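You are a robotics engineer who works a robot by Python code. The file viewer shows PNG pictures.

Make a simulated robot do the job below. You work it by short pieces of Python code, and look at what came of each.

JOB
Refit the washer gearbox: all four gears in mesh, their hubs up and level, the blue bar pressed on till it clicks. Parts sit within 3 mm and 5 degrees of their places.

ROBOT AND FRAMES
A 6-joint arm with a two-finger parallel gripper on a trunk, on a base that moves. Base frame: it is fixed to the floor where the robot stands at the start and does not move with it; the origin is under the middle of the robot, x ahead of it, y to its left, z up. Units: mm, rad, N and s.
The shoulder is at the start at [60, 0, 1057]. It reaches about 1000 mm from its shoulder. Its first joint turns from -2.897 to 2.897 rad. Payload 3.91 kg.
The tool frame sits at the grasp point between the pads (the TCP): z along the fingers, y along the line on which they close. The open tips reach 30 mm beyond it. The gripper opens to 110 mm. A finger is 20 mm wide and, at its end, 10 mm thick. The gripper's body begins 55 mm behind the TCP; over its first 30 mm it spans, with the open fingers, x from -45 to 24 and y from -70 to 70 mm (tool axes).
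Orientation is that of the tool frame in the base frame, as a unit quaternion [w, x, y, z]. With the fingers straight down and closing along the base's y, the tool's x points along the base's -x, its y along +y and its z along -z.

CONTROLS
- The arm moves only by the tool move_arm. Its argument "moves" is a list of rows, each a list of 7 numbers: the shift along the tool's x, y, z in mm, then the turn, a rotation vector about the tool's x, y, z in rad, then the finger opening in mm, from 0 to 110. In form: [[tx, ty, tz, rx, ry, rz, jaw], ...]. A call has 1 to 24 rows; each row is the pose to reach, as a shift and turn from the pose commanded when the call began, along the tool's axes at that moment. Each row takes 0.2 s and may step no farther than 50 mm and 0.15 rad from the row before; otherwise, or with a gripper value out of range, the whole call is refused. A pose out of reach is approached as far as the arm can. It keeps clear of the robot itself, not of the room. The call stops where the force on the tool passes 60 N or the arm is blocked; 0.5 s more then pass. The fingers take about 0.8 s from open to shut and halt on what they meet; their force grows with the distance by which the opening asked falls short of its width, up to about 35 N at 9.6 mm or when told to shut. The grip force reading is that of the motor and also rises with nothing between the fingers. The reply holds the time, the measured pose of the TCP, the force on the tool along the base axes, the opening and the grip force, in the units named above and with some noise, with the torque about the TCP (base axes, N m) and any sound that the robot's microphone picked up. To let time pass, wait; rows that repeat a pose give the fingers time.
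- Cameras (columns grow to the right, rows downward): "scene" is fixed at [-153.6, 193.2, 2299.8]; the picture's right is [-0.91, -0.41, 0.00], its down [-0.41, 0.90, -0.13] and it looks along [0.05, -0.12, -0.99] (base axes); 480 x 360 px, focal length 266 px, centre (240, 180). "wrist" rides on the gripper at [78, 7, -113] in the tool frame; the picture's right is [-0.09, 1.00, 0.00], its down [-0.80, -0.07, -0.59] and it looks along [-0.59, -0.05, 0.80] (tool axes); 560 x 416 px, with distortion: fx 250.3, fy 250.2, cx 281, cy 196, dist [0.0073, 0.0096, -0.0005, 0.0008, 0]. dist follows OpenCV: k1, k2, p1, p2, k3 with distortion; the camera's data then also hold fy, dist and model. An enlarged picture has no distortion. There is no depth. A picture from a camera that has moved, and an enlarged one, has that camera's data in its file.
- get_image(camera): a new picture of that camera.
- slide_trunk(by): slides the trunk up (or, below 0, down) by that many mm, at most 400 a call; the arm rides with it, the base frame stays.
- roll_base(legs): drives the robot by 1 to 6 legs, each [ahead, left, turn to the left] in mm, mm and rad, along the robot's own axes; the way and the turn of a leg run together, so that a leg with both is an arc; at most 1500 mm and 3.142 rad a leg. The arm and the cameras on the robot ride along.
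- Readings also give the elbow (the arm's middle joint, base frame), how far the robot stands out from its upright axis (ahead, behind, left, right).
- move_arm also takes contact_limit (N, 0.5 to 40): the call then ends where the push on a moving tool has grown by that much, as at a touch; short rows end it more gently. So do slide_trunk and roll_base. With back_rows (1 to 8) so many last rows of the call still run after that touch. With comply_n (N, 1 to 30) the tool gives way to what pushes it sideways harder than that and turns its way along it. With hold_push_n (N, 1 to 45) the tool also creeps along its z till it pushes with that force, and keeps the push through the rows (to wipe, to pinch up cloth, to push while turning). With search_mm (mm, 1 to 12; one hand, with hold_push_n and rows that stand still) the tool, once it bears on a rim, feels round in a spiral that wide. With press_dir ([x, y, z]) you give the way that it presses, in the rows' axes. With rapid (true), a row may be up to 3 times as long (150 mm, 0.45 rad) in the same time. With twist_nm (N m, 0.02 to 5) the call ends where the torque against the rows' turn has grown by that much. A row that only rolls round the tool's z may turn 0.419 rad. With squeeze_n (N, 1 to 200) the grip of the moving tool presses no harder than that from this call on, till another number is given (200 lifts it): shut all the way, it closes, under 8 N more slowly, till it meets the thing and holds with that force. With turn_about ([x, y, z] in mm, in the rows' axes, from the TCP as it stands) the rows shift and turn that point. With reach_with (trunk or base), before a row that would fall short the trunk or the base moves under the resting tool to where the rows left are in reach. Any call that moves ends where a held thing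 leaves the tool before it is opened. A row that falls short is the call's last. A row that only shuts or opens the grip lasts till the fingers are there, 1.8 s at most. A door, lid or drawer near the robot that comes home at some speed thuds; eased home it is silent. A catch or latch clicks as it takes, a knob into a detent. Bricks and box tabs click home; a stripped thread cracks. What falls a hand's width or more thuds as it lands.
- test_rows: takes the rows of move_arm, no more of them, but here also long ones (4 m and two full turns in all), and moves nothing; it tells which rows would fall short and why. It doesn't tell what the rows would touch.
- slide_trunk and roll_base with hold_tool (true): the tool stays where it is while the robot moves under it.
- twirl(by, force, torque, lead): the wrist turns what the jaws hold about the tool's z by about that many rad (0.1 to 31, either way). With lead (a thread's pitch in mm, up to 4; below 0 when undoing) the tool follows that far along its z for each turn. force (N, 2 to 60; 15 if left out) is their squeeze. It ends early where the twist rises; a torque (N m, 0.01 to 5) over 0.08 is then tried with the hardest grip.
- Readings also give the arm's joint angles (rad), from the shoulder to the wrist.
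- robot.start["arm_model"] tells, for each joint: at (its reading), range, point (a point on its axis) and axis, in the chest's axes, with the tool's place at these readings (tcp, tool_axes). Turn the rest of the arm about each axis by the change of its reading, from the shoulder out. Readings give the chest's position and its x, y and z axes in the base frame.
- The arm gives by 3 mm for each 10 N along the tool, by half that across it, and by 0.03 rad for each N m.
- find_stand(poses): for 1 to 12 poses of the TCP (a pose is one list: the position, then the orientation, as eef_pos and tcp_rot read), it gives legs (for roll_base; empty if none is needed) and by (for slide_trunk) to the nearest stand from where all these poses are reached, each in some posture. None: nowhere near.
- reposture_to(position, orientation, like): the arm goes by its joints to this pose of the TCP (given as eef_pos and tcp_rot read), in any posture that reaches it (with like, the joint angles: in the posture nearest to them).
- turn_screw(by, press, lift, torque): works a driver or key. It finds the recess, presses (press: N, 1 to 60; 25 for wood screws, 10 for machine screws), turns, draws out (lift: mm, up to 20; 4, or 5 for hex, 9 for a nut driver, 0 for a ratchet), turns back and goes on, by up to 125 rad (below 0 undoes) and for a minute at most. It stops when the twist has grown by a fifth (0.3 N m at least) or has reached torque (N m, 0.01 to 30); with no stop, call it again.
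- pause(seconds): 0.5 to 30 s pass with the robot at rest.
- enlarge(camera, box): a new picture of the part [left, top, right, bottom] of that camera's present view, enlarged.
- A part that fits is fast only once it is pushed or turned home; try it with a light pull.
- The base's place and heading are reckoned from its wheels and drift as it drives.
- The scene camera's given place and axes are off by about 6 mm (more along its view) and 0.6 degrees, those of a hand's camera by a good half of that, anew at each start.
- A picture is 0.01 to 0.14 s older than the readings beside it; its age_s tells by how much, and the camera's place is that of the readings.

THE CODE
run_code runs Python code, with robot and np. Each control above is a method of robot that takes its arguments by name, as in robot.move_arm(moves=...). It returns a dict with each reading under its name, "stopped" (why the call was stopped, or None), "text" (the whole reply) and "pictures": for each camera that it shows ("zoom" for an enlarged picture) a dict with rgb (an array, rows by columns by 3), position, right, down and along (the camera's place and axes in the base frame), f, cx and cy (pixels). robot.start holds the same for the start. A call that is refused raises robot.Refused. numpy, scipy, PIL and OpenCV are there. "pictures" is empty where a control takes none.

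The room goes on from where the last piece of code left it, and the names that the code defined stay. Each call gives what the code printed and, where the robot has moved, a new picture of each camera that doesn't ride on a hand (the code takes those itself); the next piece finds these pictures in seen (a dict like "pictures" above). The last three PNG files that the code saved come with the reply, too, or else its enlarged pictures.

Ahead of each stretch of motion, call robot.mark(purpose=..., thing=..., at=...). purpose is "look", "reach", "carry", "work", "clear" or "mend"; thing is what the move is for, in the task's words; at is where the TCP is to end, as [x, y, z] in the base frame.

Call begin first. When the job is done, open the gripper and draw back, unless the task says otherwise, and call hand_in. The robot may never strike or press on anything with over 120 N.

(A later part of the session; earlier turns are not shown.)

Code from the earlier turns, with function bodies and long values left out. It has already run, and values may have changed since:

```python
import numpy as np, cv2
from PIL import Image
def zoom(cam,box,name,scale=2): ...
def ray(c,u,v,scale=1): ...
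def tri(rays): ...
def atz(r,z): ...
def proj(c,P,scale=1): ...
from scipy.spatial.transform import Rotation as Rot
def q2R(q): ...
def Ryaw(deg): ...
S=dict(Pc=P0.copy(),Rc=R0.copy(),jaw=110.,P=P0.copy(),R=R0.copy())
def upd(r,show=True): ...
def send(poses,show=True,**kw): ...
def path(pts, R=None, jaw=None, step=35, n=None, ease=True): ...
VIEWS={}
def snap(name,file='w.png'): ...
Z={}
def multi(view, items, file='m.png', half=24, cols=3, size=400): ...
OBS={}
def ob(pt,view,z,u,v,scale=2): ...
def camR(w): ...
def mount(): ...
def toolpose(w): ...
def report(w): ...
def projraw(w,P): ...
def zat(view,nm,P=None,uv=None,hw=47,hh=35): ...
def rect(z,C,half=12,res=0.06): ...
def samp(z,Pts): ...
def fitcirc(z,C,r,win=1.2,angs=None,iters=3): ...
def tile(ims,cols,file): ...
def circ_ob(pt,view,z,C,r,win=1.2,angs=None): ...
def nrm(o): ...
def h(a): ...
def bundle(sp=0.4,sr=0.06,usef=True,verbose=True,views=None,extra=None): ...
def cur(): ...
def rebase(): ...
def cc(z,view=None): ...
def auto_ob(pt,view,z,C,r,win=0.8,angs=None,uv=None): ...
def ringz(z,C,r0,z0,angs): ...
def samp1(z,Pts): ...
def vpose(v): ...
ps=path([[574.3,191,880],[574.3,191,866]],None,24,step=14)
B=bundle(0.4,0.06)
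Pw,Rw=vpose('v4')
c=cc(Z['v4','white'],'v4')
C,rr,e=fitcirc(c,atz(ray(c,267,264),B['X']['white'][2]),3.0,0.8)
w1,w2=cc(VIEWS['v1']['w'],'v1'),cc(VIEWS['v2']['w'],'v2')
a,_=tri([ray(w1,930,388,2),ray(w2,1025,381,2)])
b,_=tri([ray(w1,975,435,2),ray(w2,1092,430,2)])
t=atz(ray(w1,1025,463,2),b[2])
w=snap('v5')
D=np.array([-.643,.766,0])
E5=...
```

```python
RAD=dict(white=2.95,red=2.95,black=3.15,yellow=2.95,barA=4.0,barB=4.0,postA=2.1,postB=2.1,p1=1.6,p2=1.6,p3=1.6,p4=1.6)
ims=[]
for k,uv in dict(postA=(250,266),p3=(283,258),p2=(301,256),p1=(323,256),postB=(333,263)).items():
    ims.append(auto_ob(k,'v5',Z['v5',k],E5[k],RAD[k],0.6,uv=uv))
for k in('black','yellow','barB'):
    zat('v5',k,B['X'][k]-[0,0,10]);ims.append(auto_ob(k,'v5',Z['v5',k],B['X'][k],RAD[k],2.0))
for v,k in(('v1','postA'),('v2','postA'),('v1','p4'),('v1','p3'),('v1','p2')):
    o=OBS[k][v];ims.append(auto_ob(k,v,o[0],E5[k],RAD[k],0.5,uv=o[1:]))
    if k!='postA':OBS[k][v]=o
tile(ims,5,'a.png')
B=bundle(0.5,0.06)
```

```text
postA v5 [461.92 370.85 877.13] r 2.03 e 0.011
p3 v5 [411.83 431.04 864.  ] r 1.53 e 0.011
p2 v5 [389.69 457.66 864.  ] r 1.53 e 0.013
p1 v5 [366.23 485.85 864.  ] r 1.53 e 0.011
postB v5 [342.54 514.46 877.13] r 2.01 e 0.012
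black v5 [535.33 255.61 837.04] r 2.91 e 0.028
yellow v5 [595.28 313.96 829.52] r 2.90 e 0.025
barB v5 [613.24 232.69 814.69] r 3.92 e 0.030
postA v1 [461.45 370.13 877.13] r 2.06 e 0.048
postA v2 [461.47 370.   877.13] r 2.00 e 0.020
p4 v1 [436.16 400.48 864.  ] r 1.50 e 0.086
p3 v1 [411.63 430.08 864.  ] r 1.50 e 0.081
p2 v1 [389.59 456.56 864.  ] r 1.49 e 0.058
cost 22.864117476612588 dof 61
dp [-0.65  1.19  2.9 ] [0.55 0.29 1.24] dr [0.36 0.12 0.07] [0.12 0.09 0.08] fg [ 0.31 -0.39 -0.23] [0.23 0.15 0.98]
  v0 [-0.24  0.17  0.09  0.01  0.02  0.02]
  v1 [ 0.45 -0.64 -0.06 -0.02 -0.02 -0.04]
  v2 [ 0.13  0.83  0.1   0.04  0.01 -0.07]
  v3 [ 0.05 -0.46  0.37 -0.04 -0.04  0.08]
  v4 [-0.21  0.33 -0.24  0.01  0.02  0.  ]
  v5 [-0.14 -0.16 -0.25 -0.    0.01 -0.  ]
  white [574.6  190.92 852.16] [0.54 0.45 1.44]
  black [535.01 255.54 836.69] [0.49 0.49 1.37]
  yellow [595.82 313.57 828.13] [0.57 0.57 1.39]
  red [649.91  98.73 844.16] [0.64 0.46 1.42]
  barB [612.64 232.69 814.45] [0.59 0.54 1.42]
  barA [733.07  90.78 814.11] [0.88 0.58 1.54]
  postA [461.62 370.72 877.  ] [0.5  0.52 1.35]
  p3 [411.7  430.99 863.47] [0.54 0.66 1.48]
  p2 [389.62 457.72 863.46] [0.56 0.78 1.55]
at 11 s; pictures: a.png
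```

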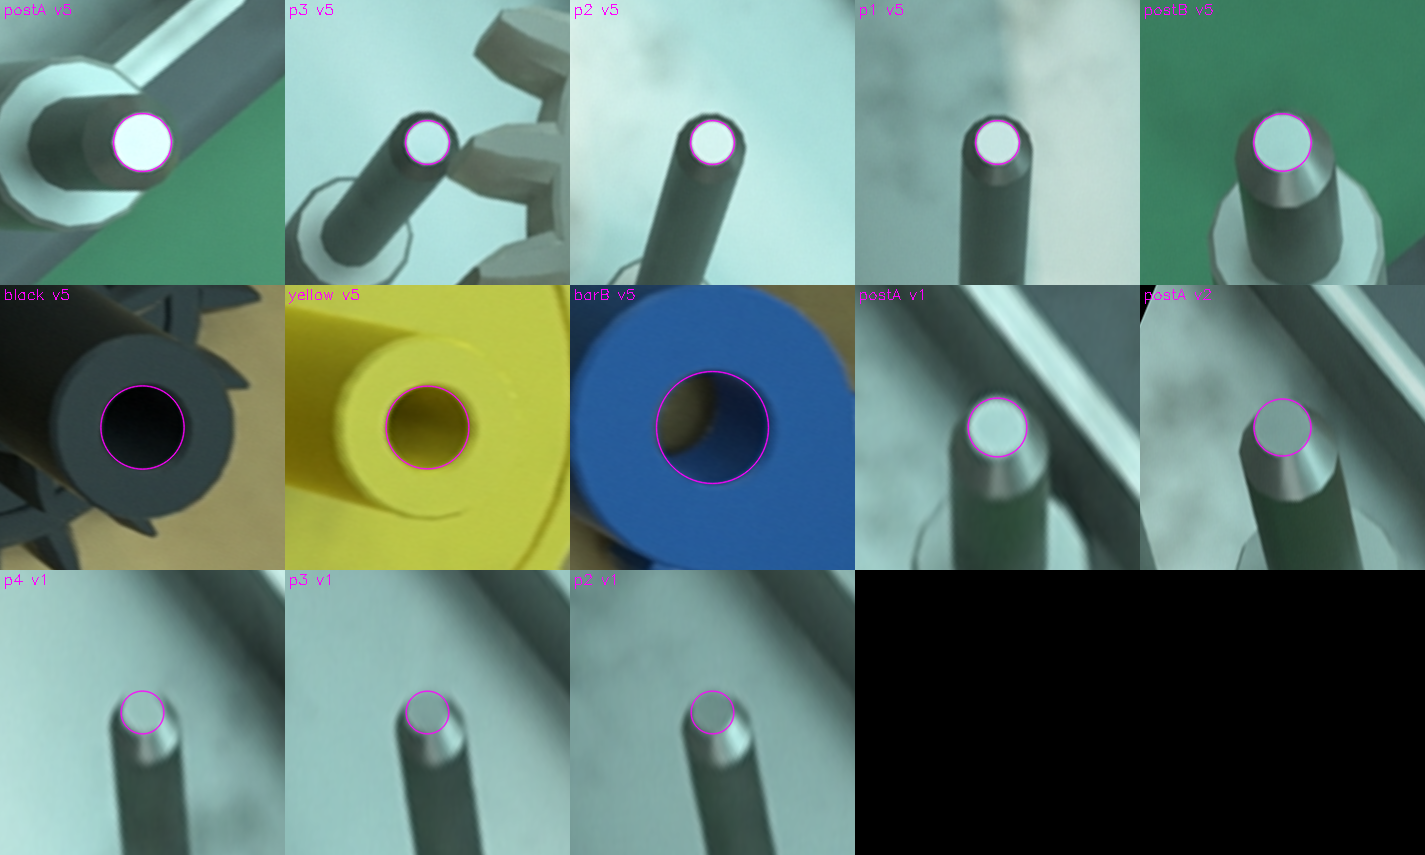

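```python
FL=np.diag([-1.,1,-1])
def toolcam(z):
    # camera in a frame riding with the tool: (x,y,z)=(-tx,ty,-tz)
    M=FL@B['Rm'];o=dict(z);o.update(position=FL@B['pm'],right=M[:,0],down=M[:,1],along=M[:,2]);return o
from scipy.optimize import minimize
def ringfit(z,C,r0,angs):
    a=np.radians(angs)
    def cost(p):
        def s(rr): return samp1(z,np.stack([p[0]+rr*np.cos(a),p[1]+rr*np.sin(a),0*a+C[2]],-1))
        return np.mean(np.clip(s(p[2])-(s(p[2]-.35)+s(p[2]+.35))/2,-20,20))
    b=min((cost([C[0]+dx,C[1]+dy,r0+dr]),dx,dy,dr) for dx in np.arange(-1.5,1.51,.1) for dy in np.arange(-1.5,1.51,.1) for dr in(-.1,0,.1))
    s=minimize(cost,[C[0]+b[1],C[1]+b[2],r0+b[3]],method='Nelder-Mead',options=dict(initial_simplex=np.array([C[0]+b[1],C[1]+b[2],r0+b[3]])+np.vstack([np.zeros(3),0.05*np.eye(3)])))
    return np.array([s.x[0],s.x[1],C[2]]),s.x[2],s.fun
HUB=dict(white=36.6,red=28.7,black=21.0,yellow=12.8);RING=dict(white=20.45,red=22.45,black=18.42,yellow=24.45)
def inhand(k,view,tz):
    P,R=toolpose(VIEWS[view]['w'])
    z=zat(view,'held',uv=(278,150),hw=62,hh=46);c=toolcam(z)
    C,rr,e=fitcirc(c,[0,0,-tz],3.0,1.8,iters=5)
    Cw,r2,sc=ringfit(c,[C[0],C[1],-tz-HUB[k]],RING[k],np.arange(80,281,2))
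    print('top',FL@C,rr,e,'wheel',FL@Cw,r2,sc)
    im=cv2.resize(z['rgb'],None,fx=2,fy=2,interpolation=cv2.INTER_CUBIC)
    for CC,r_ in((C,rr),(C,6.5),(Cw,r2)):
        for a in np.radians(np.arange(0,360,10)):
            u=proj(c,CC+r_*np.array([np.cos(a),np.sin(a),0]),2);cv2.circle(im,tuple(np.round(u).astype(int).tolist()),1,(255,0,255),-1)
    Image.fromarray(im).save('h.png')
    return FL@C,FL@Cw
top,wh=inhand('white','v5',13.7)
o=OBS['p1']['v5'];p1=atz(ray(cc(o[0],'v5'),*o[1:]),863.5);print(p1)
S['Pc'],S['Rc']=vpose('v5')
bot=wh+(wh-top)*6/HUB['white']
T=p1+[0,0,6]-Ryaw(40)@bot;print(T)
r=send(path([T+[8,-10,40],T],Ryaw(40),0,step=25))
w=snap('v6');report(w)
```

```text
top [ 0.09 -0.19 13.7 ] 3.154643179587481 0.04004149154694314 wheel [ 0.33 -0.17 50.3 ] 20.428645609290555 -15.388990693150452
[366.11 485.92 863.5 ]
[366.29 486.28 925.8 ]
{'stopped': None, 'clock': 12.7, 'eef_pos': [367.8, 485.8, 923.9], 'tcp_rot': [-0.001, -0.341, 0.94, 0.0], 'ft_force': [-0.6, 0.0, -1.0], 'moment': [-0.02, 0.0, -0.01], 'gripper_width': 11.4, 'finger_force': 35.2, "joints allow a turn about the tool's z of": [2.443, -3.316]}
 cmd [366.29 486.28 925.8 ] err [ 1.51 -0.48 -1.9 ] rot err deg [-0.04  0.11 -0.12]
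tool(cam) [366.76 485.1  924.75] minus cmd [ 0.47 -1.19 -1.05] rot err [ 0.09 -0.07 -0.23]
at 13 s; pictures: scene, h.png, w.png
```

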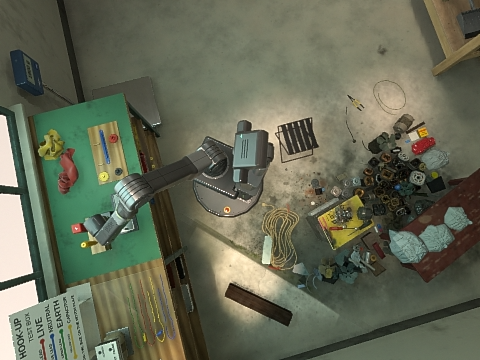

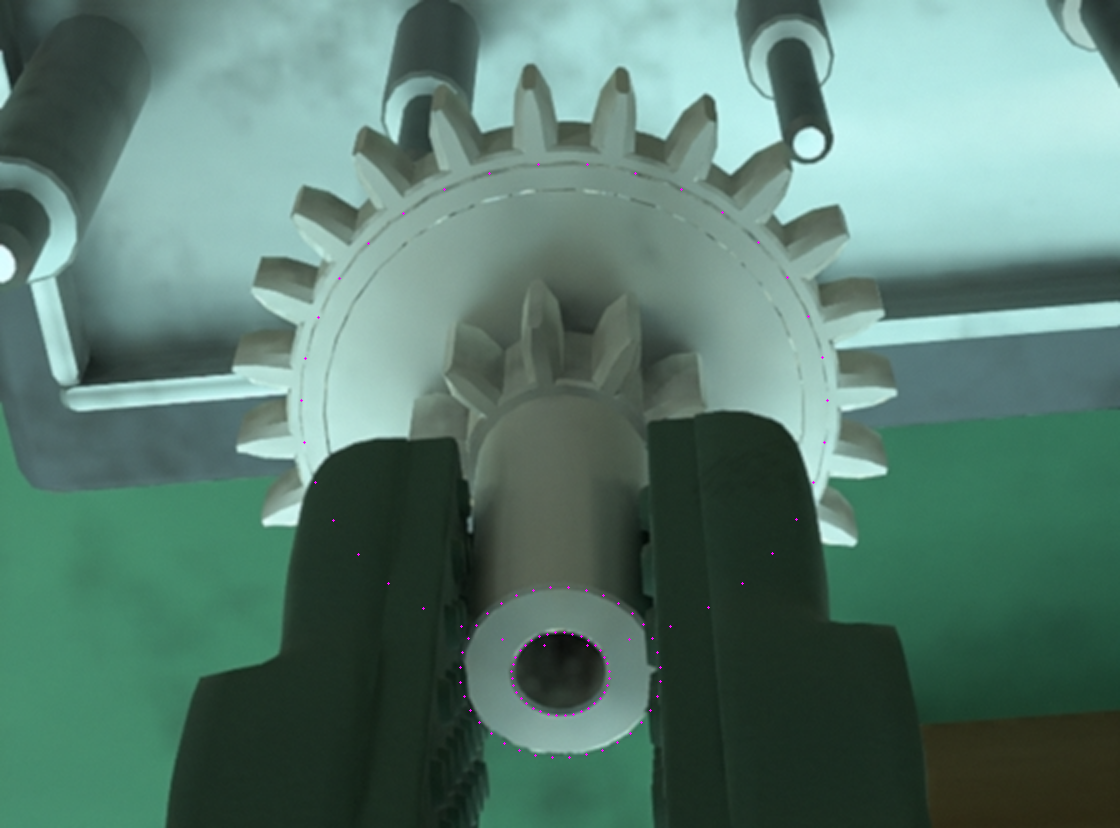

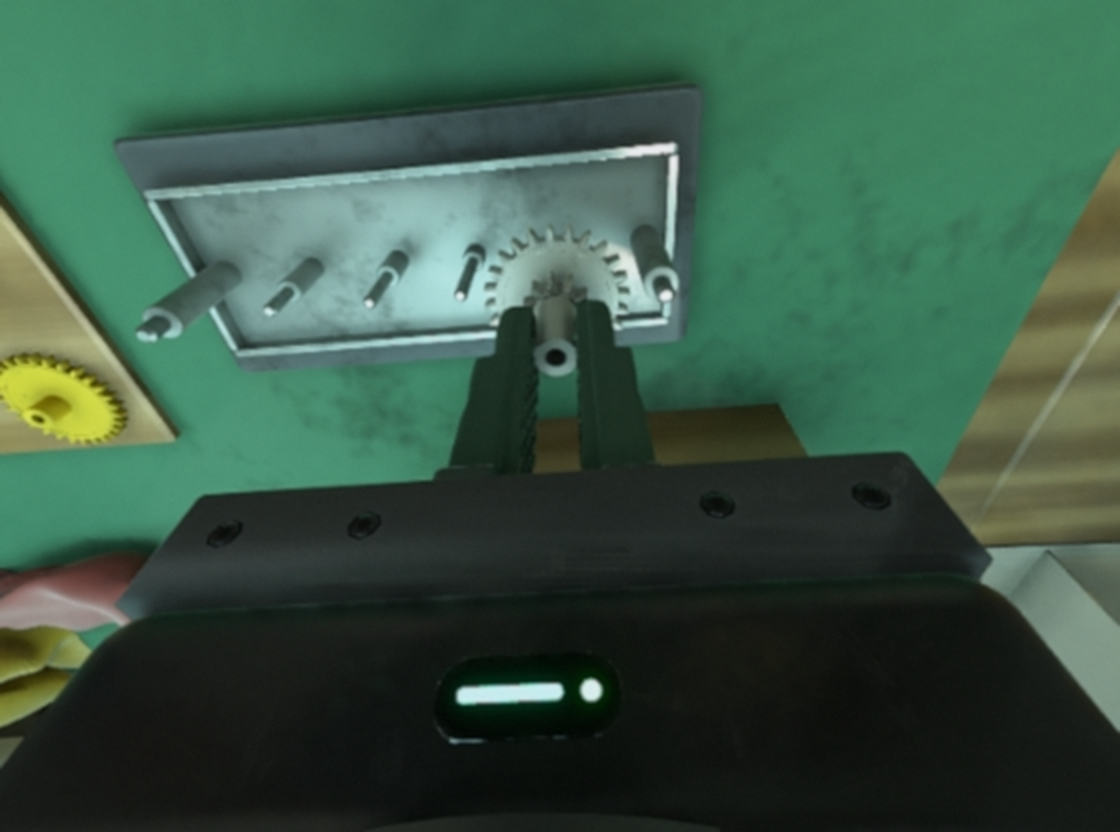

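```python
def known(k): return np.array(B['X'][k] if k in B['X'] else E5[k],float)
def findcirc(c,C,r,rng=2.5):
    a=np.radians(np.arange(0,360,10));g=np.arange(-rng,rng+.01,.15)
    DX,DY=np.meshgrid(g,g)
    def s(rr):return samp(c,np.stack([C[0]+DX[...,None]+rr*np.cos(a),C[1]+DY[...,None]+rr*np.sin(a),0*DX[...,None]+0*a+C[2]],-1))
    i1,i2,o=s(r-.3),s(r*.5),s(r+.3)
    sc=np.sqrt(np.linalg.norm(i1-o,axis=-1)).mean(-1)
    if r<2.5: sc=sc-np.sqrt(np.concatenate([i1,i2],2).std(2).sum(-1))
    else: sc=sc-np.sqrt(o.std(2).sum(-1))
    i=np.unravel_index(sc.argmax(),sc.shape);return np.array([C[0]+DX[i],C[1]+DY[i],C[2]])
RAD.update(p1=1.53,p2=1.53,p3=1.53,p4=1.53,postA=2.02,postB=2.02)
def observe(view,keys,file='a.png'):
    ims=[]
    for k in keys:
        z=zat(view,k,known(k)-[0,0,8]);C=findcirc(cc(z,view),known(k),RAD[k])
        ims.append(auto_ob(k,view,z,C,RAD[k],0.45))
    if file:tile(ims,min(5,len(ims)),file)
observe('v6',['postA','p4','p3','p2','postB','yellow'])
B=bundle(0.5,0.06)
o=OBS['p1']['v5'];p1=atz(ray(cc(o[0],'v5'),*o[1:]),B['X']['p2'][2]);E5['p1']=p1
top,wh=inhand('white','v6',13.7);bot=wh+(wh-top)*6/HUB['white']
P,R=vpose('v6');print('p1',p1,'gear bottom',P+R@bot,'top',P+R@top)
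# shoulder heights
for k,v in(('p1','v5'),('p2','v5'),('p3','v6'),('p4','v6'),('postA','v6'),('postB','v5')):
    c=cc(Z[v,k],v);C=known(k);r0=6.0 if 'post' in k else 4.0
    d=c['position']-C;a0=np.arctan2(d[1],d[0]);a=a0+np.radians(np.arange(-90,91,5));out=[]
    for zz in np.arange(820,873,.1):
        s=lambda rr:samp1(c,np.stack([C[0]+rr*np.cos(a),C[1]+rr*np.sin(a),0*a+zz],-1))
        out+= [(np.mean(s(r-.2)-s(r+.2)),zz,r) for r in r0+np.arange(-.6,.7,.1)]
    print(k,np.array(max(out)))
```

```text
postA v6 [461.2  370.46 877.  ] r 2.00 e 0.012
p4 v6 [435.99 400.77 864.  ] r 1.51 e 0.014
p3 v6 [411.82 430.35 863.47] r 1.52 e 0.011
p2 v6 [389.79 457.   863.46] r 1.53 e 0.013
postB v6 [342.64 513.52 877.13] r 2.01 e 0.010
yellow v6 [595.16 313.17 828.13] r 2.86 e 0.047
cost 25.959851243003257 dof 71
dp [-0.61  1.23  2.87] [0.54 0.27 1.24] dr [0.35 0.11 0.05] [0.12 0.08 0.06] fg [ 0.32 -0.39 -0.23] [0.23 0.15 0.98]
  v0 [-0.22  0.21  0.12  0.02  0.02  0.02]
  v1 [ 0.43 -0.67 -0.08 -0.01 -0.01 -0.04]
  v2 [ 0.1   0.82  0.08  0.04  0.02 -0.07]
  v3 [ 0.03 -0.5   0.37 -0.04 -0.04  0.08]
  v4 [-0.22  0.3  -0.23  0.01  0.02 -0.  ]
  v5 [-0.03 -0.33 -0.57 -0.01  0.   -0.02]
  v6 [-0.08  0.19  0.26 -0.   -0.01  0.03]
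  white [574.54 190.86 852.26] [0.53 0.45 1.43]
  black [534.95 255.43 836.8 ] [0.48 0.47 1.34]
  yellow [595.68 313.37 828.32] [0.54 0.53 1.35]
  red [649.87  98.71 844.29] [0.63 0.45 1.41]
  barB [612.54 232.59 814.62] [0.57 0.52 1.39]
  barA [733.    90.77 814.29] [0.87 0.56 1.54]
  postA [461.57 370.54 877.05] [0.47 0.45 1.3 ]
  p4 [436.26 400.93 864.04] [0.49 0.45 1.32]
  p3 [411.72 430.57 863.86] [0.49 0.46 1.35]
  p2 [389.67 457.19 863.87] [0.5  0.5  1.39]
  postB [342.63 513.84 877.04] [0.52 0.76 1.57]
top [ 0.1  -0.17 13.7 ] 3.181334938362587 0.03001922951352687 wheel [ 0.31 -0.18 50.3 ] 20.435652680557773 -15.14901810973378
p1 [366.25 485.33 863.87] gear bottom [366.61 485.01 868.7 ] top [366.73 485.12 911.3 ]
p1 [ 41.98 822.5    4.3 ]
p2 [ 40.21 830.6    4.3 ]
p3 [ 61.3 838.8   4.3]
p4 [ 42.  847.    4.3]
postA [ 46.66 866.4    6.4 ]
postB [ 42.15 866.4    6.4 ]
at 13 s; pictures: a.png, h.png
```

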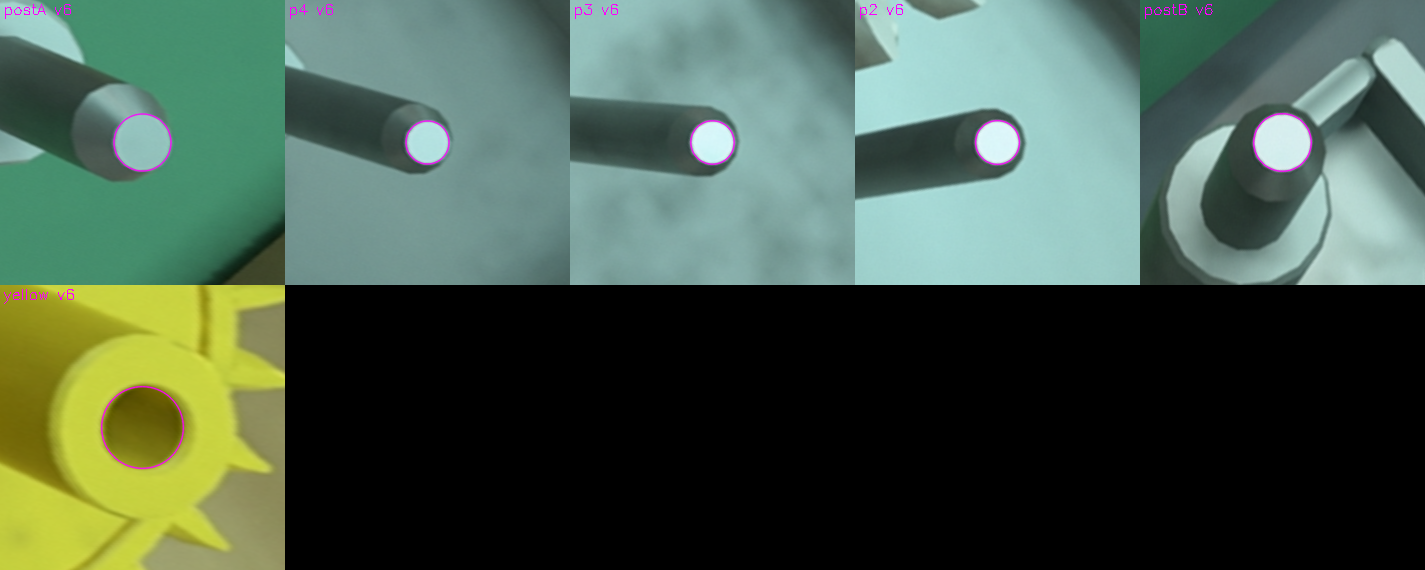

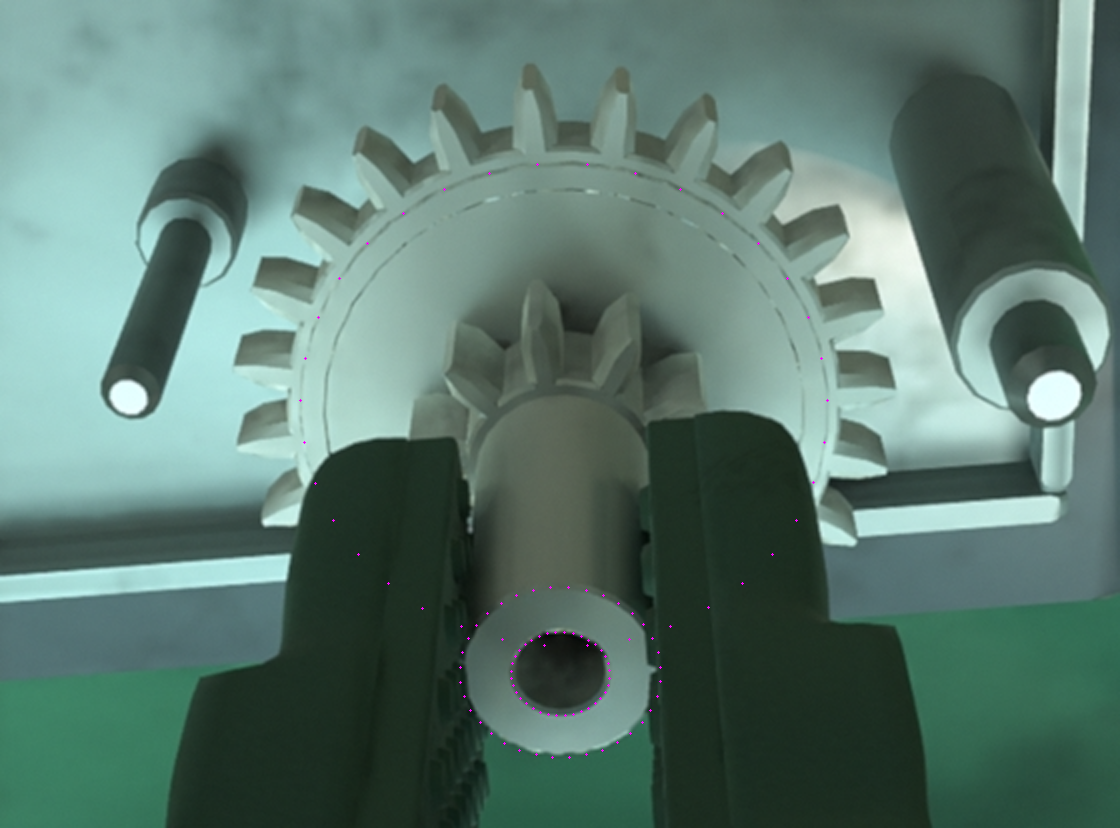

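```python
S['Pc'],S['Rc']=vpose('v6')
T=p1-S['Rc']@bot
robot.mark(purpose='carry',thing='white gear',at=[float(T[0]),float(T[1]),878.5])
zs=[923,921,919,917,914,909,904,899,894,889,885,882,880,878.7,877.8]
r=send([(np.array([T[0],T[1],z]),S['Rc'],0) for z in zs],contact_limit=6)
w=snap('v7');report(w)
observe('v7',['postA','p4','p3','p2','postB'],None)
B=bundle(0.5,0.06,verbose=False)
top,wh=inhand('white','v7',13.7);bot=wh+(wh-top)*6/HUB['white']
P,R=vpose('v7');print('p1',p1,'gear bottom',P+R@bot,'top',P+R@top,B['dv']['v7'],B['X']['p2'])
```

```text
clock: 16.5
eef_pos: [367.0, 485.2, 878.0]
tcp_rot: [-0.001, -0.341, 0.94, 0.0]
ft_force: [0.8, 0.7, -1.0]
moment: [0.02, 0.01, 0.02]
gripper_width: 11.4
finger_force: 34.9
joint angles: [-1.119, 0.944, 0.0, 1.302, 0.0, 0.892, 0.424]
elbow: [198.2, 284.9, 1348.9]
joints allow a turn about the tool's z of: [2.443, -3.316]
trunk travel left (down, up): [-472.0, 68.0]
robot x, y, heading: [-1.6, -0.5, 0.003]
stands out: [422.0, 280.0, 571.0, 280.0]
chest position: [1.0, 1.9, 1056.2]
chest axes: [[1.0, 0.0001, -0.0006], [-0.0001, 1.0, -0.002], [0.0006, 0.002, 1.0]]
stopped in row 15: the force on the tool changed by as much as was asked; the commanded pose now lies on the row's line, as far along as the tool got
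{'stopped': "stopped in row 15: the force on the tool changed by as much as was asked; the commanded pose now lies on the row's line, as far along as the tool got", 'clock': 16.5, 'eef_pos': [367.0, 485.2, 878.0], 'tcp_rot': [-0.001, -0.341, 0.94, 0.0], 'ft_force': [0.8, 0.7, -1.0], 'moment': [0.02, 0.01, 0.02], 'gripper_width': 11.4, 'finger_force': 34.9, "joints allow a turn about the tool's z of": [2.443, -3.316], 'stopped in row 15': "the force on the tool changed by as much as was asked; the commanded pose now lies on the row's line, as far along as the tool got"}
 cmd [367.  485.2 878. ] err [0. 0. 0.] rot err deg [0. 0. 0.]
tool(cam) [365.91 485.44 878.99] minus cmd [-1.09  0.24  0.99] rot err [ 0.13 -0.21 -0.08]
postA v7 [461.25 370.67 877.05] r 1.99 e 0.019
p4 v7 [436.01 401.   864.04] r 1.51 e 0.010
p3 v7 [411.54 430.6  863.86] r 1.51 e 0.011
p2 v7 [389.49 457.19 863.87] r 1.52 e 0.011
postB v7 [342.46 513.72 877.04] r 2.01 e 0.013
top [-0.41 -0.11 13.7 ] 2.715317998711041 0.11449523255660732 wheel [ 0.31 -0.17 50.3 ] 20.45482297174403 -15.477505772994196
p1 [366.25 485.33 863.87] gear bottom [365.83 485.12 822.79] top [366.35 485.64 865.4 ] [ 0.03 -0.    0.11 -0.    0.   -0.  ] [389.67 457.2  863.77]
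at 17 s; pictures: scene, w.png, h.png
```

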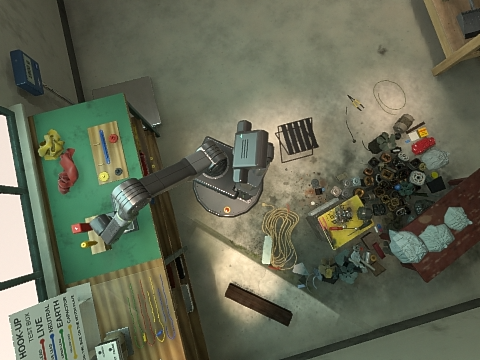

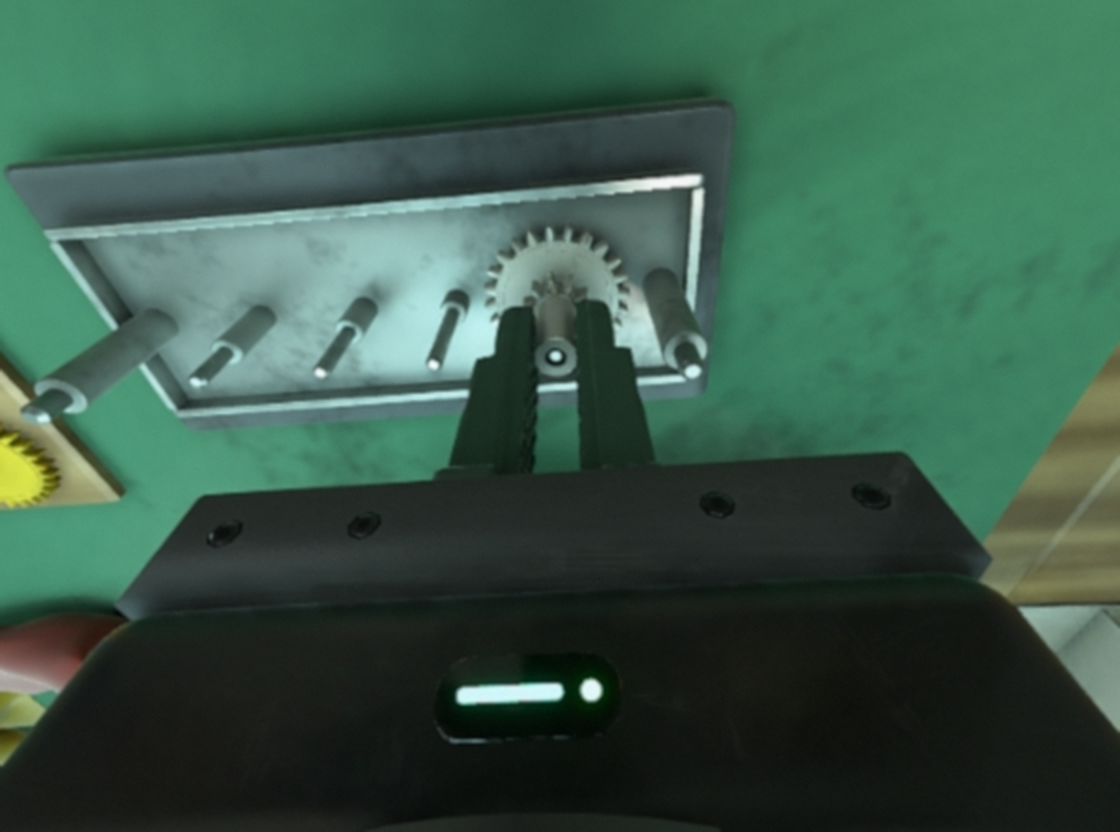

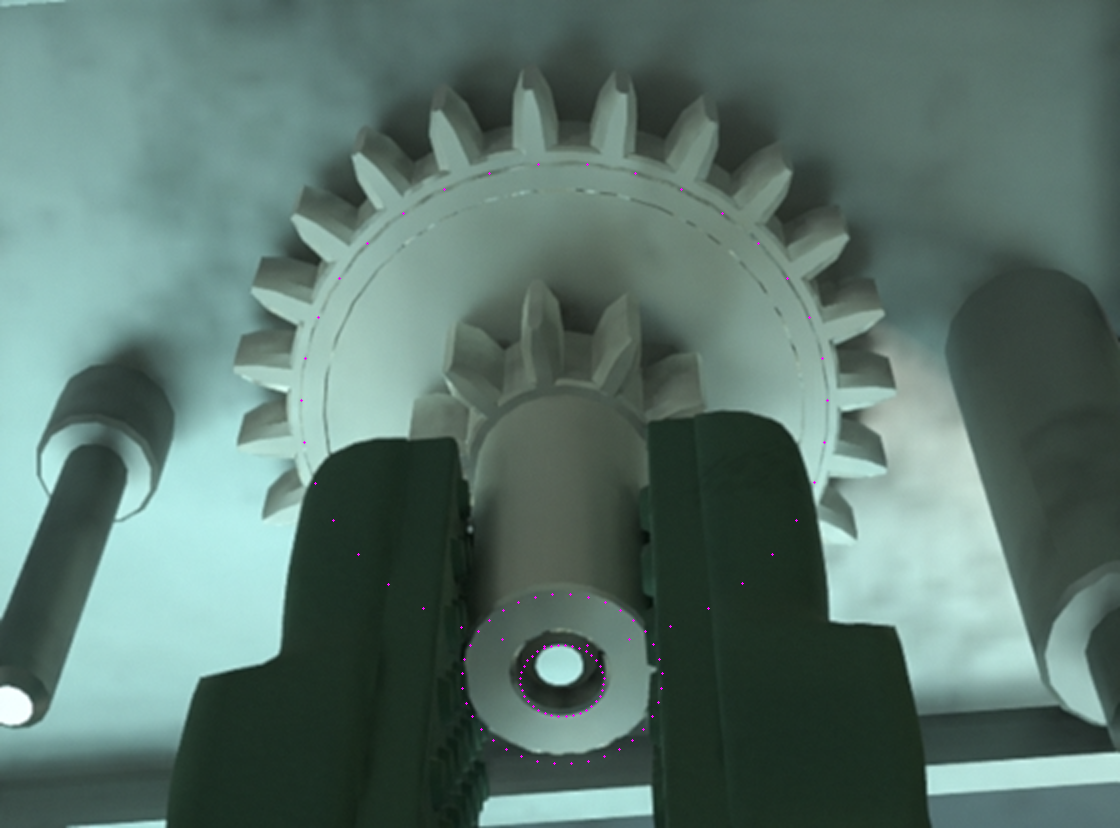

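```python
S['Pc'],S['Rc']=vpose('v7')
P=S['Pc'].copy()
robot.mark(purpose='clear',thing='white gear',at=[float(P[0]),float(P[1]),908])
r=send([(P,S['Rc'],22),(P+[0,0,10],S['Rc'],22),(P+[0,0,29],S['Rc'],22)])
w=snap('v8',None);report(w)
zat('v8','g1',[p1[0],p1[1],840],hw=62,hh=46)
observe('v8',['postA','p4','p3','p2','postB'],None)
G=B['X']['red'].copy()
robot.mark(purpose='reach',thing='red gear',at=[float(G[0]),float(G[1]),859])
r=send(path([P+[25,-35,85],[G[0]-15,G[1]+20,975],[G[0],G[1],886]],Ryaw(40),30,step=40))
w=snap('v9');report(w)
observe('v9',['red','barA','barB','black'])
B=bundle(0.5,0.06)
Image.fromarray(Z['v8','g1']['rgb']).resize((1120,828),Image.LANCZOS).save('b.png')
print(vpose('v9')[0])
```

```text
{'stopped': None, 'clock': 17.8, 'eef_pos': [366.9, 486.5, 907.9], 'tcp_rot': [-0.001, -0.341, 0.94, 0.0], 'ft_force': [-0.2, -0.4, -0.7], 'moment': [0.01, -0.01, -0.01], 'gripper_width': 21.6, 'finger_force': 0.0, "joints allow a turn about the tool's z of": [2.443, -3.316]}
 cmd [365.94 485.43 908.1 ] err [ 0.96  1.07 -0.2 ] rot err deg [-0.13  0.21  0.08]
tool(cam) [365.03 486.33 909.1 ] minus cmd [-0.91  0.9   1.  ] rot err [ 0.04  0.01 -0.06]
postA v8 [461.11 371.04 876.99] r 2.00 e 0.018
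p4 v8 [435.88 401.38 863.96] r 1.51 e 0.011
p3 v8 [411.44 431.   863.79] r 1.52 e 0.011
p2 v8 [389.45 457.63 863.77] r 1.52 e 0.013
postB v8 [342.51 514.37 876.82] r 2.02 e 0.012
{'stopped': None, 'clock': 21.7, 'eef_pos': [653.8, 100.3, 885.5], 'tcp_rot': [-0.003, -0.342, 0.94, 0.001], 'ft_force': [-0.2, 0.6, -0.7], 'moment': [-0.03, 0.01, -0.01], 'gripper_width': 30.7, 'finger_force': 0.0, "joints allow a turn about the tool's z of": [3.316, -2.443]}
 cmd [649.87  98.68 886.  ] err [ 3.93  1.62 -0.5 ] rot err deg [-0.01  0.36 -0.01]
tool(cam) [652.48  99.98 886.8 ] minus cmd [2.62 1.3  0.8 ] rot err [ 0.03  0.29 -0.14]
red v9 [651.45  99.16 844.3 ] r 3.18 e 0.039
barA v9 [734.95  93.39 814.31] r 3.93 e 0.151
barB v9 [613.75 233.26 814.6 ] r 3.95 e 0.024
black v9 [537.25 257.78 836.77] r 3.03 e 0.141
cost 151.75466997737684 dof 99
dp [-0.52  1.16  3.1 ] [0.54 0.24 1.24] dr [ 0.29  0.15 -0.01] [0.11 0.07 0.05] fg [ 0.29 -0.4  -0.23] [0.23 0.15 0.98]
  v0 [-0.15  0.1   0.33  0.04  0.02  0.01]
  v1 [ 0.7  -0.55 -0.34  0.01  0.02 -0.03]
  v2 [ 0.35  1.06 -0.    0.05  0.06 -0.06]
  v3 [ 0.24 -0.21  0.35 -0.03 -0.05  0.08]
  v4 [ 0.01  0.66 -0.28  0.02 -0.06 -0.02]
  v5 [-0.1  -0.18 -0.68 -0.02  0.   -0.03]
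  v6 [-0.17  0.28  0.18  0.   -0.    0.03]
  v7 [ 0.02  0.11  0.1   0.01  0.01 -0.01]
  v8 [ 0.06 -0.35  0.11 -0.02 -0.02  0.03]
  v9 [-1.31 -0.68  0.13 -0.05  0.    0.03]
  white [574.89 191.24 851.98] [0.52 0.43 1.42]
  black [535.25 255.81 836.58] [0.47 0.43 1.31]
  yellow [595.87 313.78 828.19] [0.51 0.48 1.31]
  red [650.64  98.99 843.68] [0.62 0.41 1.39]
  barB [612.73 232.98 814.5 ] [0.53 0.48 1.35]
  barA [731.74  91.88 815.88] [0.85 0.5  1.52]
  postA [461.64 370.8  876.86] [0.45 0.39 1.27]
  p4 [436.32 401.16 863.85] [0.46 0.38 1.28]
  p3 [411.75 430.78 863.71] [0.46 0.37 1.29]
  p2 [389.67 457.37 863.71] [0.46 0.38 1.32]
  postB [342.6  514.01 876.76] [0.46 0.58 1.42]
[651.18  99.3  886.93]
at 22 s; pictures: scene, w.png, a.png, b.png
```

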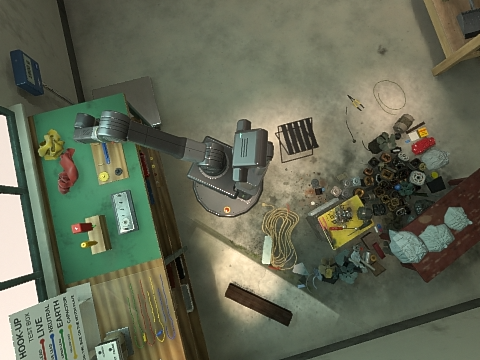

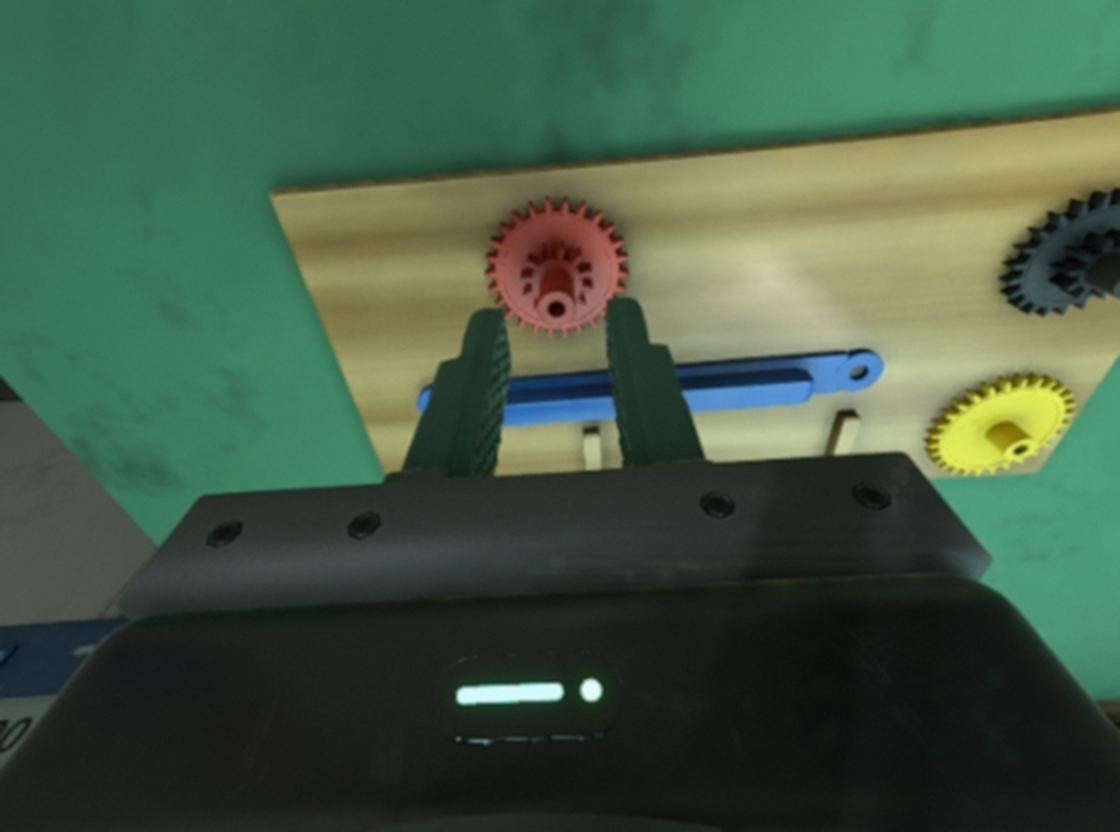

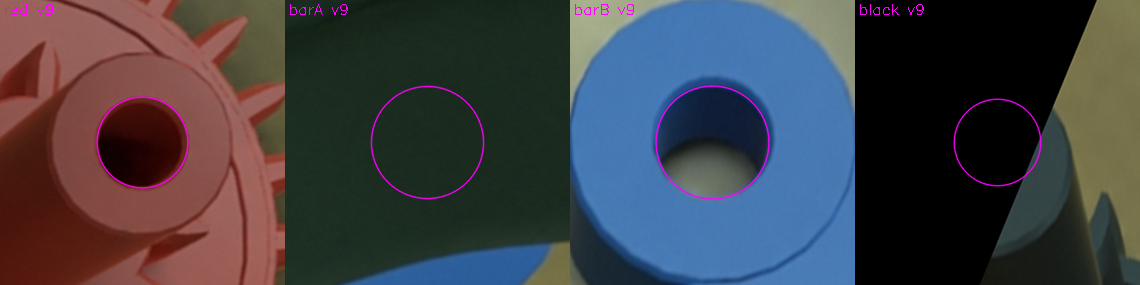

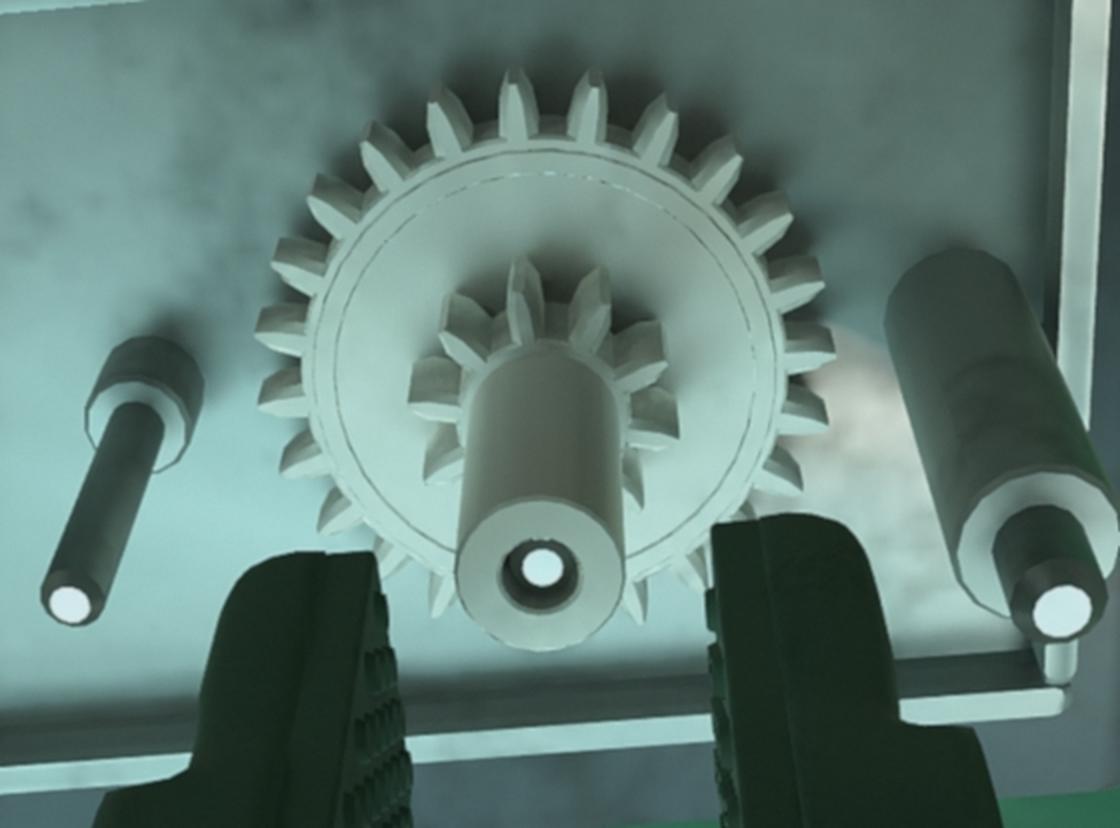

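```python
del OBS['barA']['v9'],OBS['black']['v9']
observe('v9',['yellow'],None)
auto_ob('p1','v8',Z['v8','g1'],p1,1.53,0.5,uv=(h(541),h(567)))
B=bundle(0.5,0.06)
NT=dict(white=(24,10),red=(26,12),black=(22,10),yellow=(28,0))
def phase(c,C,N,mask=None):
    # tooth crest tops: narrow strips, alike from tooth to tooth
    rr=np.arange(N-1.8,N+0.6,0.3);out=[]
    for ph in np.arange(0,360/N,0.1):
        a=np.radians(ph+np.arange(N)*360/N)
        if mask is not None:a=a[np.abs((np.degrees(a)-mask[0]+180)%360-180)<mask[1]]
        def s(t):return samp1(c,np.stack([C[0]+np.outer(np.cos(a),rr)-t*np.sin(a)[:,None],C[1]+np.outer(np.sin(a),rr)+t*np.cos(a)[:,None],np.full((len(a),len(rr)),C[2])],-1))
        out.append((np.mean((s(0)+s(.25)+s(-.25))/3-(s(.9)+s(-.9))/2),ph))
    sc,ph=max(out);hf=N+6;res=hf/230
    im=rect(c,C,hf,res).copy();n=(im.shape[0]-1)/2
    for a in np.radians(ph+np.arange(N)*360/N):
        for r_ in(N-2,N-.5,N+1):cv2.circle(im,(int(round(n+r_*np.cos(a)/res)),int(round(n-r_*np.sin(a)/res))),1,(255,0,255),-1)
    return ph,sc,im
p1=B['X']['p1'];ims=[]
c=cc(Z['v8','g1'],'v8')
Cw,_,_=ringfit(c,[p1[0],p1[1],828.7],20.45,np.arange(80,360,2));print(Cw,p1)
for zz in(836,836.8,837.6):
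    ph,sc,im=phase(c,[Cw[0],Cw[1],zz],10,(220,125));ims.append(im);print('white pinion',zz,ph,sc)
c=cc(Z['v9','red'],'v9');G=B['X']['red']
Cw,_,_=ringfit(c,G-[0,0,28.5],22.45,np.arange(80,360,2));print(Cw,G)
ph,sc,im=phase(c,Cw,26);ims.append(im);print('red wheel',ph,sc)
ph,sc,im=phase(c,Cw+[0,0,8],12,(220,125));ims.append(im);print('red pinion',ph,sc)
tile([cv2.resize(i,(460,460)) for i in ims],3,'a.png')
d=B['X']['postB']-B['X']['postA'];ROW=np.degrees(np.arctan2(d[1],d[0]));print(ROW,np.linalg.norm(d))
```

```text
yellow v9 [595.42 313.83 828.19] r 2.90 e 0.042
p1 v8 [366.24 485.46 863.87] r 1.55 e 0.012
cost 34.66289924273683 dof 98
dp [-0.42  1.29  2.96] [0.53 0.24 1.24] dr [0.28 0.1  0.  ] [0.11 0.07 0.05] fg [ 0.33 -0.38 -0.23] [0.23 0.15 0.98]
  v0 [-0.18  0.25  0.27  0.05  0.01  0.02]
  v1 [ 0.48 -0.67 -0.05 -0.01 -0.01 -0.04]
  v2 [ 0.26  0.9   0.16  0.04  0.02 -0.07]
  v3 [ 0.29 -0.41  0.42 -0.05 -0.04  0.09]
  v4 [ 0.08  0.39 -0.18  0.01  0.02  0.01]
  v5 [-0.06 -0.26 -0.61 -0.01  0.   -0.03]
  v6 [-0.19  0.31  0.19  0.   -0.01  0.03]
  v7 [ 0.02  0.12  0.05  0.    0.01 -0.01]
  v8 [ 0.05 -0.33  0.1  -0.02 -0.02  0.03]
  v9 [-0.91 -0.18 -0.43 -0.   -0.   -0.01]
  white [574.82 190.96 852.29] [0.52 0.42 1.41]
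  black [535.2  255.53 836.76] [0.46 0.42 1.31]
  yellow [595.96 313.54 828.39] [0.5  0.46 1.31]
  red [650.29  98.83 844.37] [0.6  0.39 1.39]
  barB [612.84 232.71 814.66] [0.52 0.46 1.34]
  barA [733.45  90.96 814.51] [0.84 0.48 1.51]
  postA [461.68 370.65 876.93] [0.45 0.38 1.26]
  p4 [436.36 401.05 863.86] [0.46 0.38 1.28]
  p3 [411.8  430.71 863.67] [0.46 0.37 1.29]
  p2 [389.72 457.35 863.62] [0.46 0.38 1.31]
  p1 [366.29 485.5  863.66] [0.47 0.45 1.38]
  postB [342.6  514.12 876.63] [0.46 0.57 1.41]
[366.25 485.19 828.7 ] [366.29 485.5  863.66]
white pinion 836 13.200000000000001 13.224166643177838
white pinion 836.8 8.8 22.901583869288167
white pinion 837.6 8.700000000000001 29.490704176618344
[650.12  98.65 815.87] [650.29  98.83 844.37]
red wheel 0.30000000000000004 25.144545326793306
red pinion 25.6 19.455554511798134
129.69226490870085 186.45112460695003
at 22 s; pictures: a.png
```

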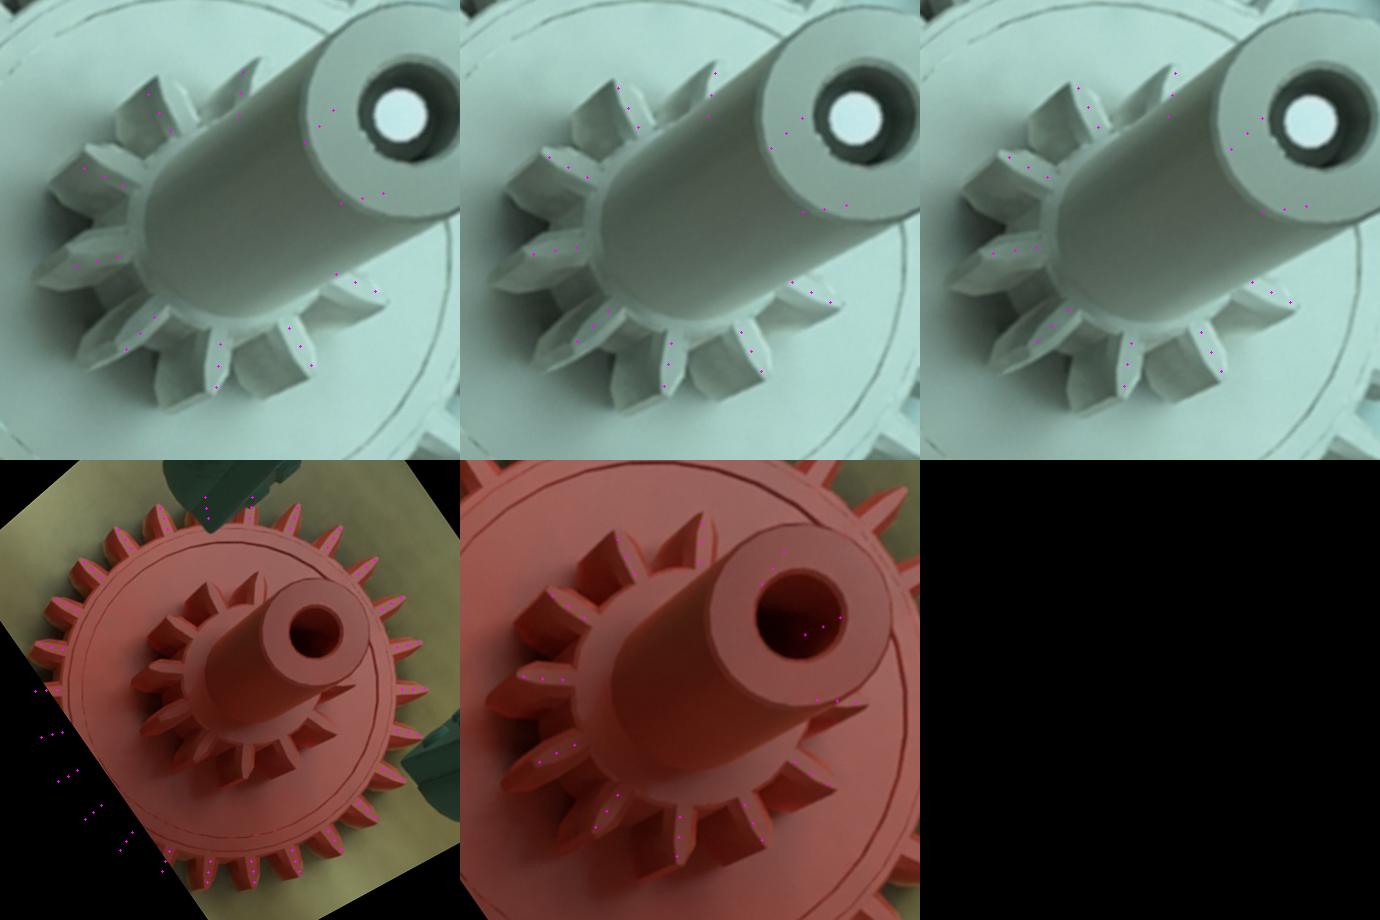

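```python
S['Pc'],S['Rc']=vpose('v9')
ps=path([[G[0],G[1],874],[G[0],G[1],859.4]],Ryaw(40),24,step=14)
r=send(ps+[(ps[-1][0],ps[-1][1],0)])
w=snap('v10');report(w)
observe('v10',['barB'])
B=bundle(0.5,0.06,verbose=False)
P,R=vpose('v10');tz=P[2]-B['X']['red'][2];print(P,tz)
top,wh=inhand('red','v10',tz)
def yawof(R):return np.degrees(np.arctan2(-R[1,0],-R[0,0]))
ph,sc,im=phase(toolcam(Z['v10','held']),FL@wh,26,(180,100));print(ph,sc,yawof(R),(ph+yawof(R))%(360/26))
```

```text
{'stopped': None, 'clock': 23.0, 'eef_pos': [649.8, 97.8, 860.4], 'tcp_rot': [0.001, -0.346, 0.938, -0.005], 'ft_force': [0.5, -1.1, 0.2], 'moment': [0.02, -0.02, 0.01], 'gripper_width': 11.6, 'finger_force': 35.5, "joints allow a turn about the tool's z of": [3.316, -2.443]}
 cmd [650.29  98.83 859.4 ] err [-0.49 -1.03  1.  ] rot err deg [-0.5  -0.3   0.49]
tool(cam) [648.98  98.07 860.65] minus cmd [-1.31 -0.75  1.25] rot err [-0.36 -0.3   0.46]
barB v10 [613.9  234.42 814.66] r 4.23 e 0.035
[648.43  97.64 860.  ] 15.350715986000523
top [-1.42 -0.08 15.35] 4.473727123399842 0.12495382495848695 wheel [-2.95 -0.17 44.05] 22.55199238505488 -11.860440698424926
1.7000000000000002 24.57373380230747 40.48033064229096 0.6418691038294213
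at 23 s; pictures: scene, w.png, a.png, h.png
```

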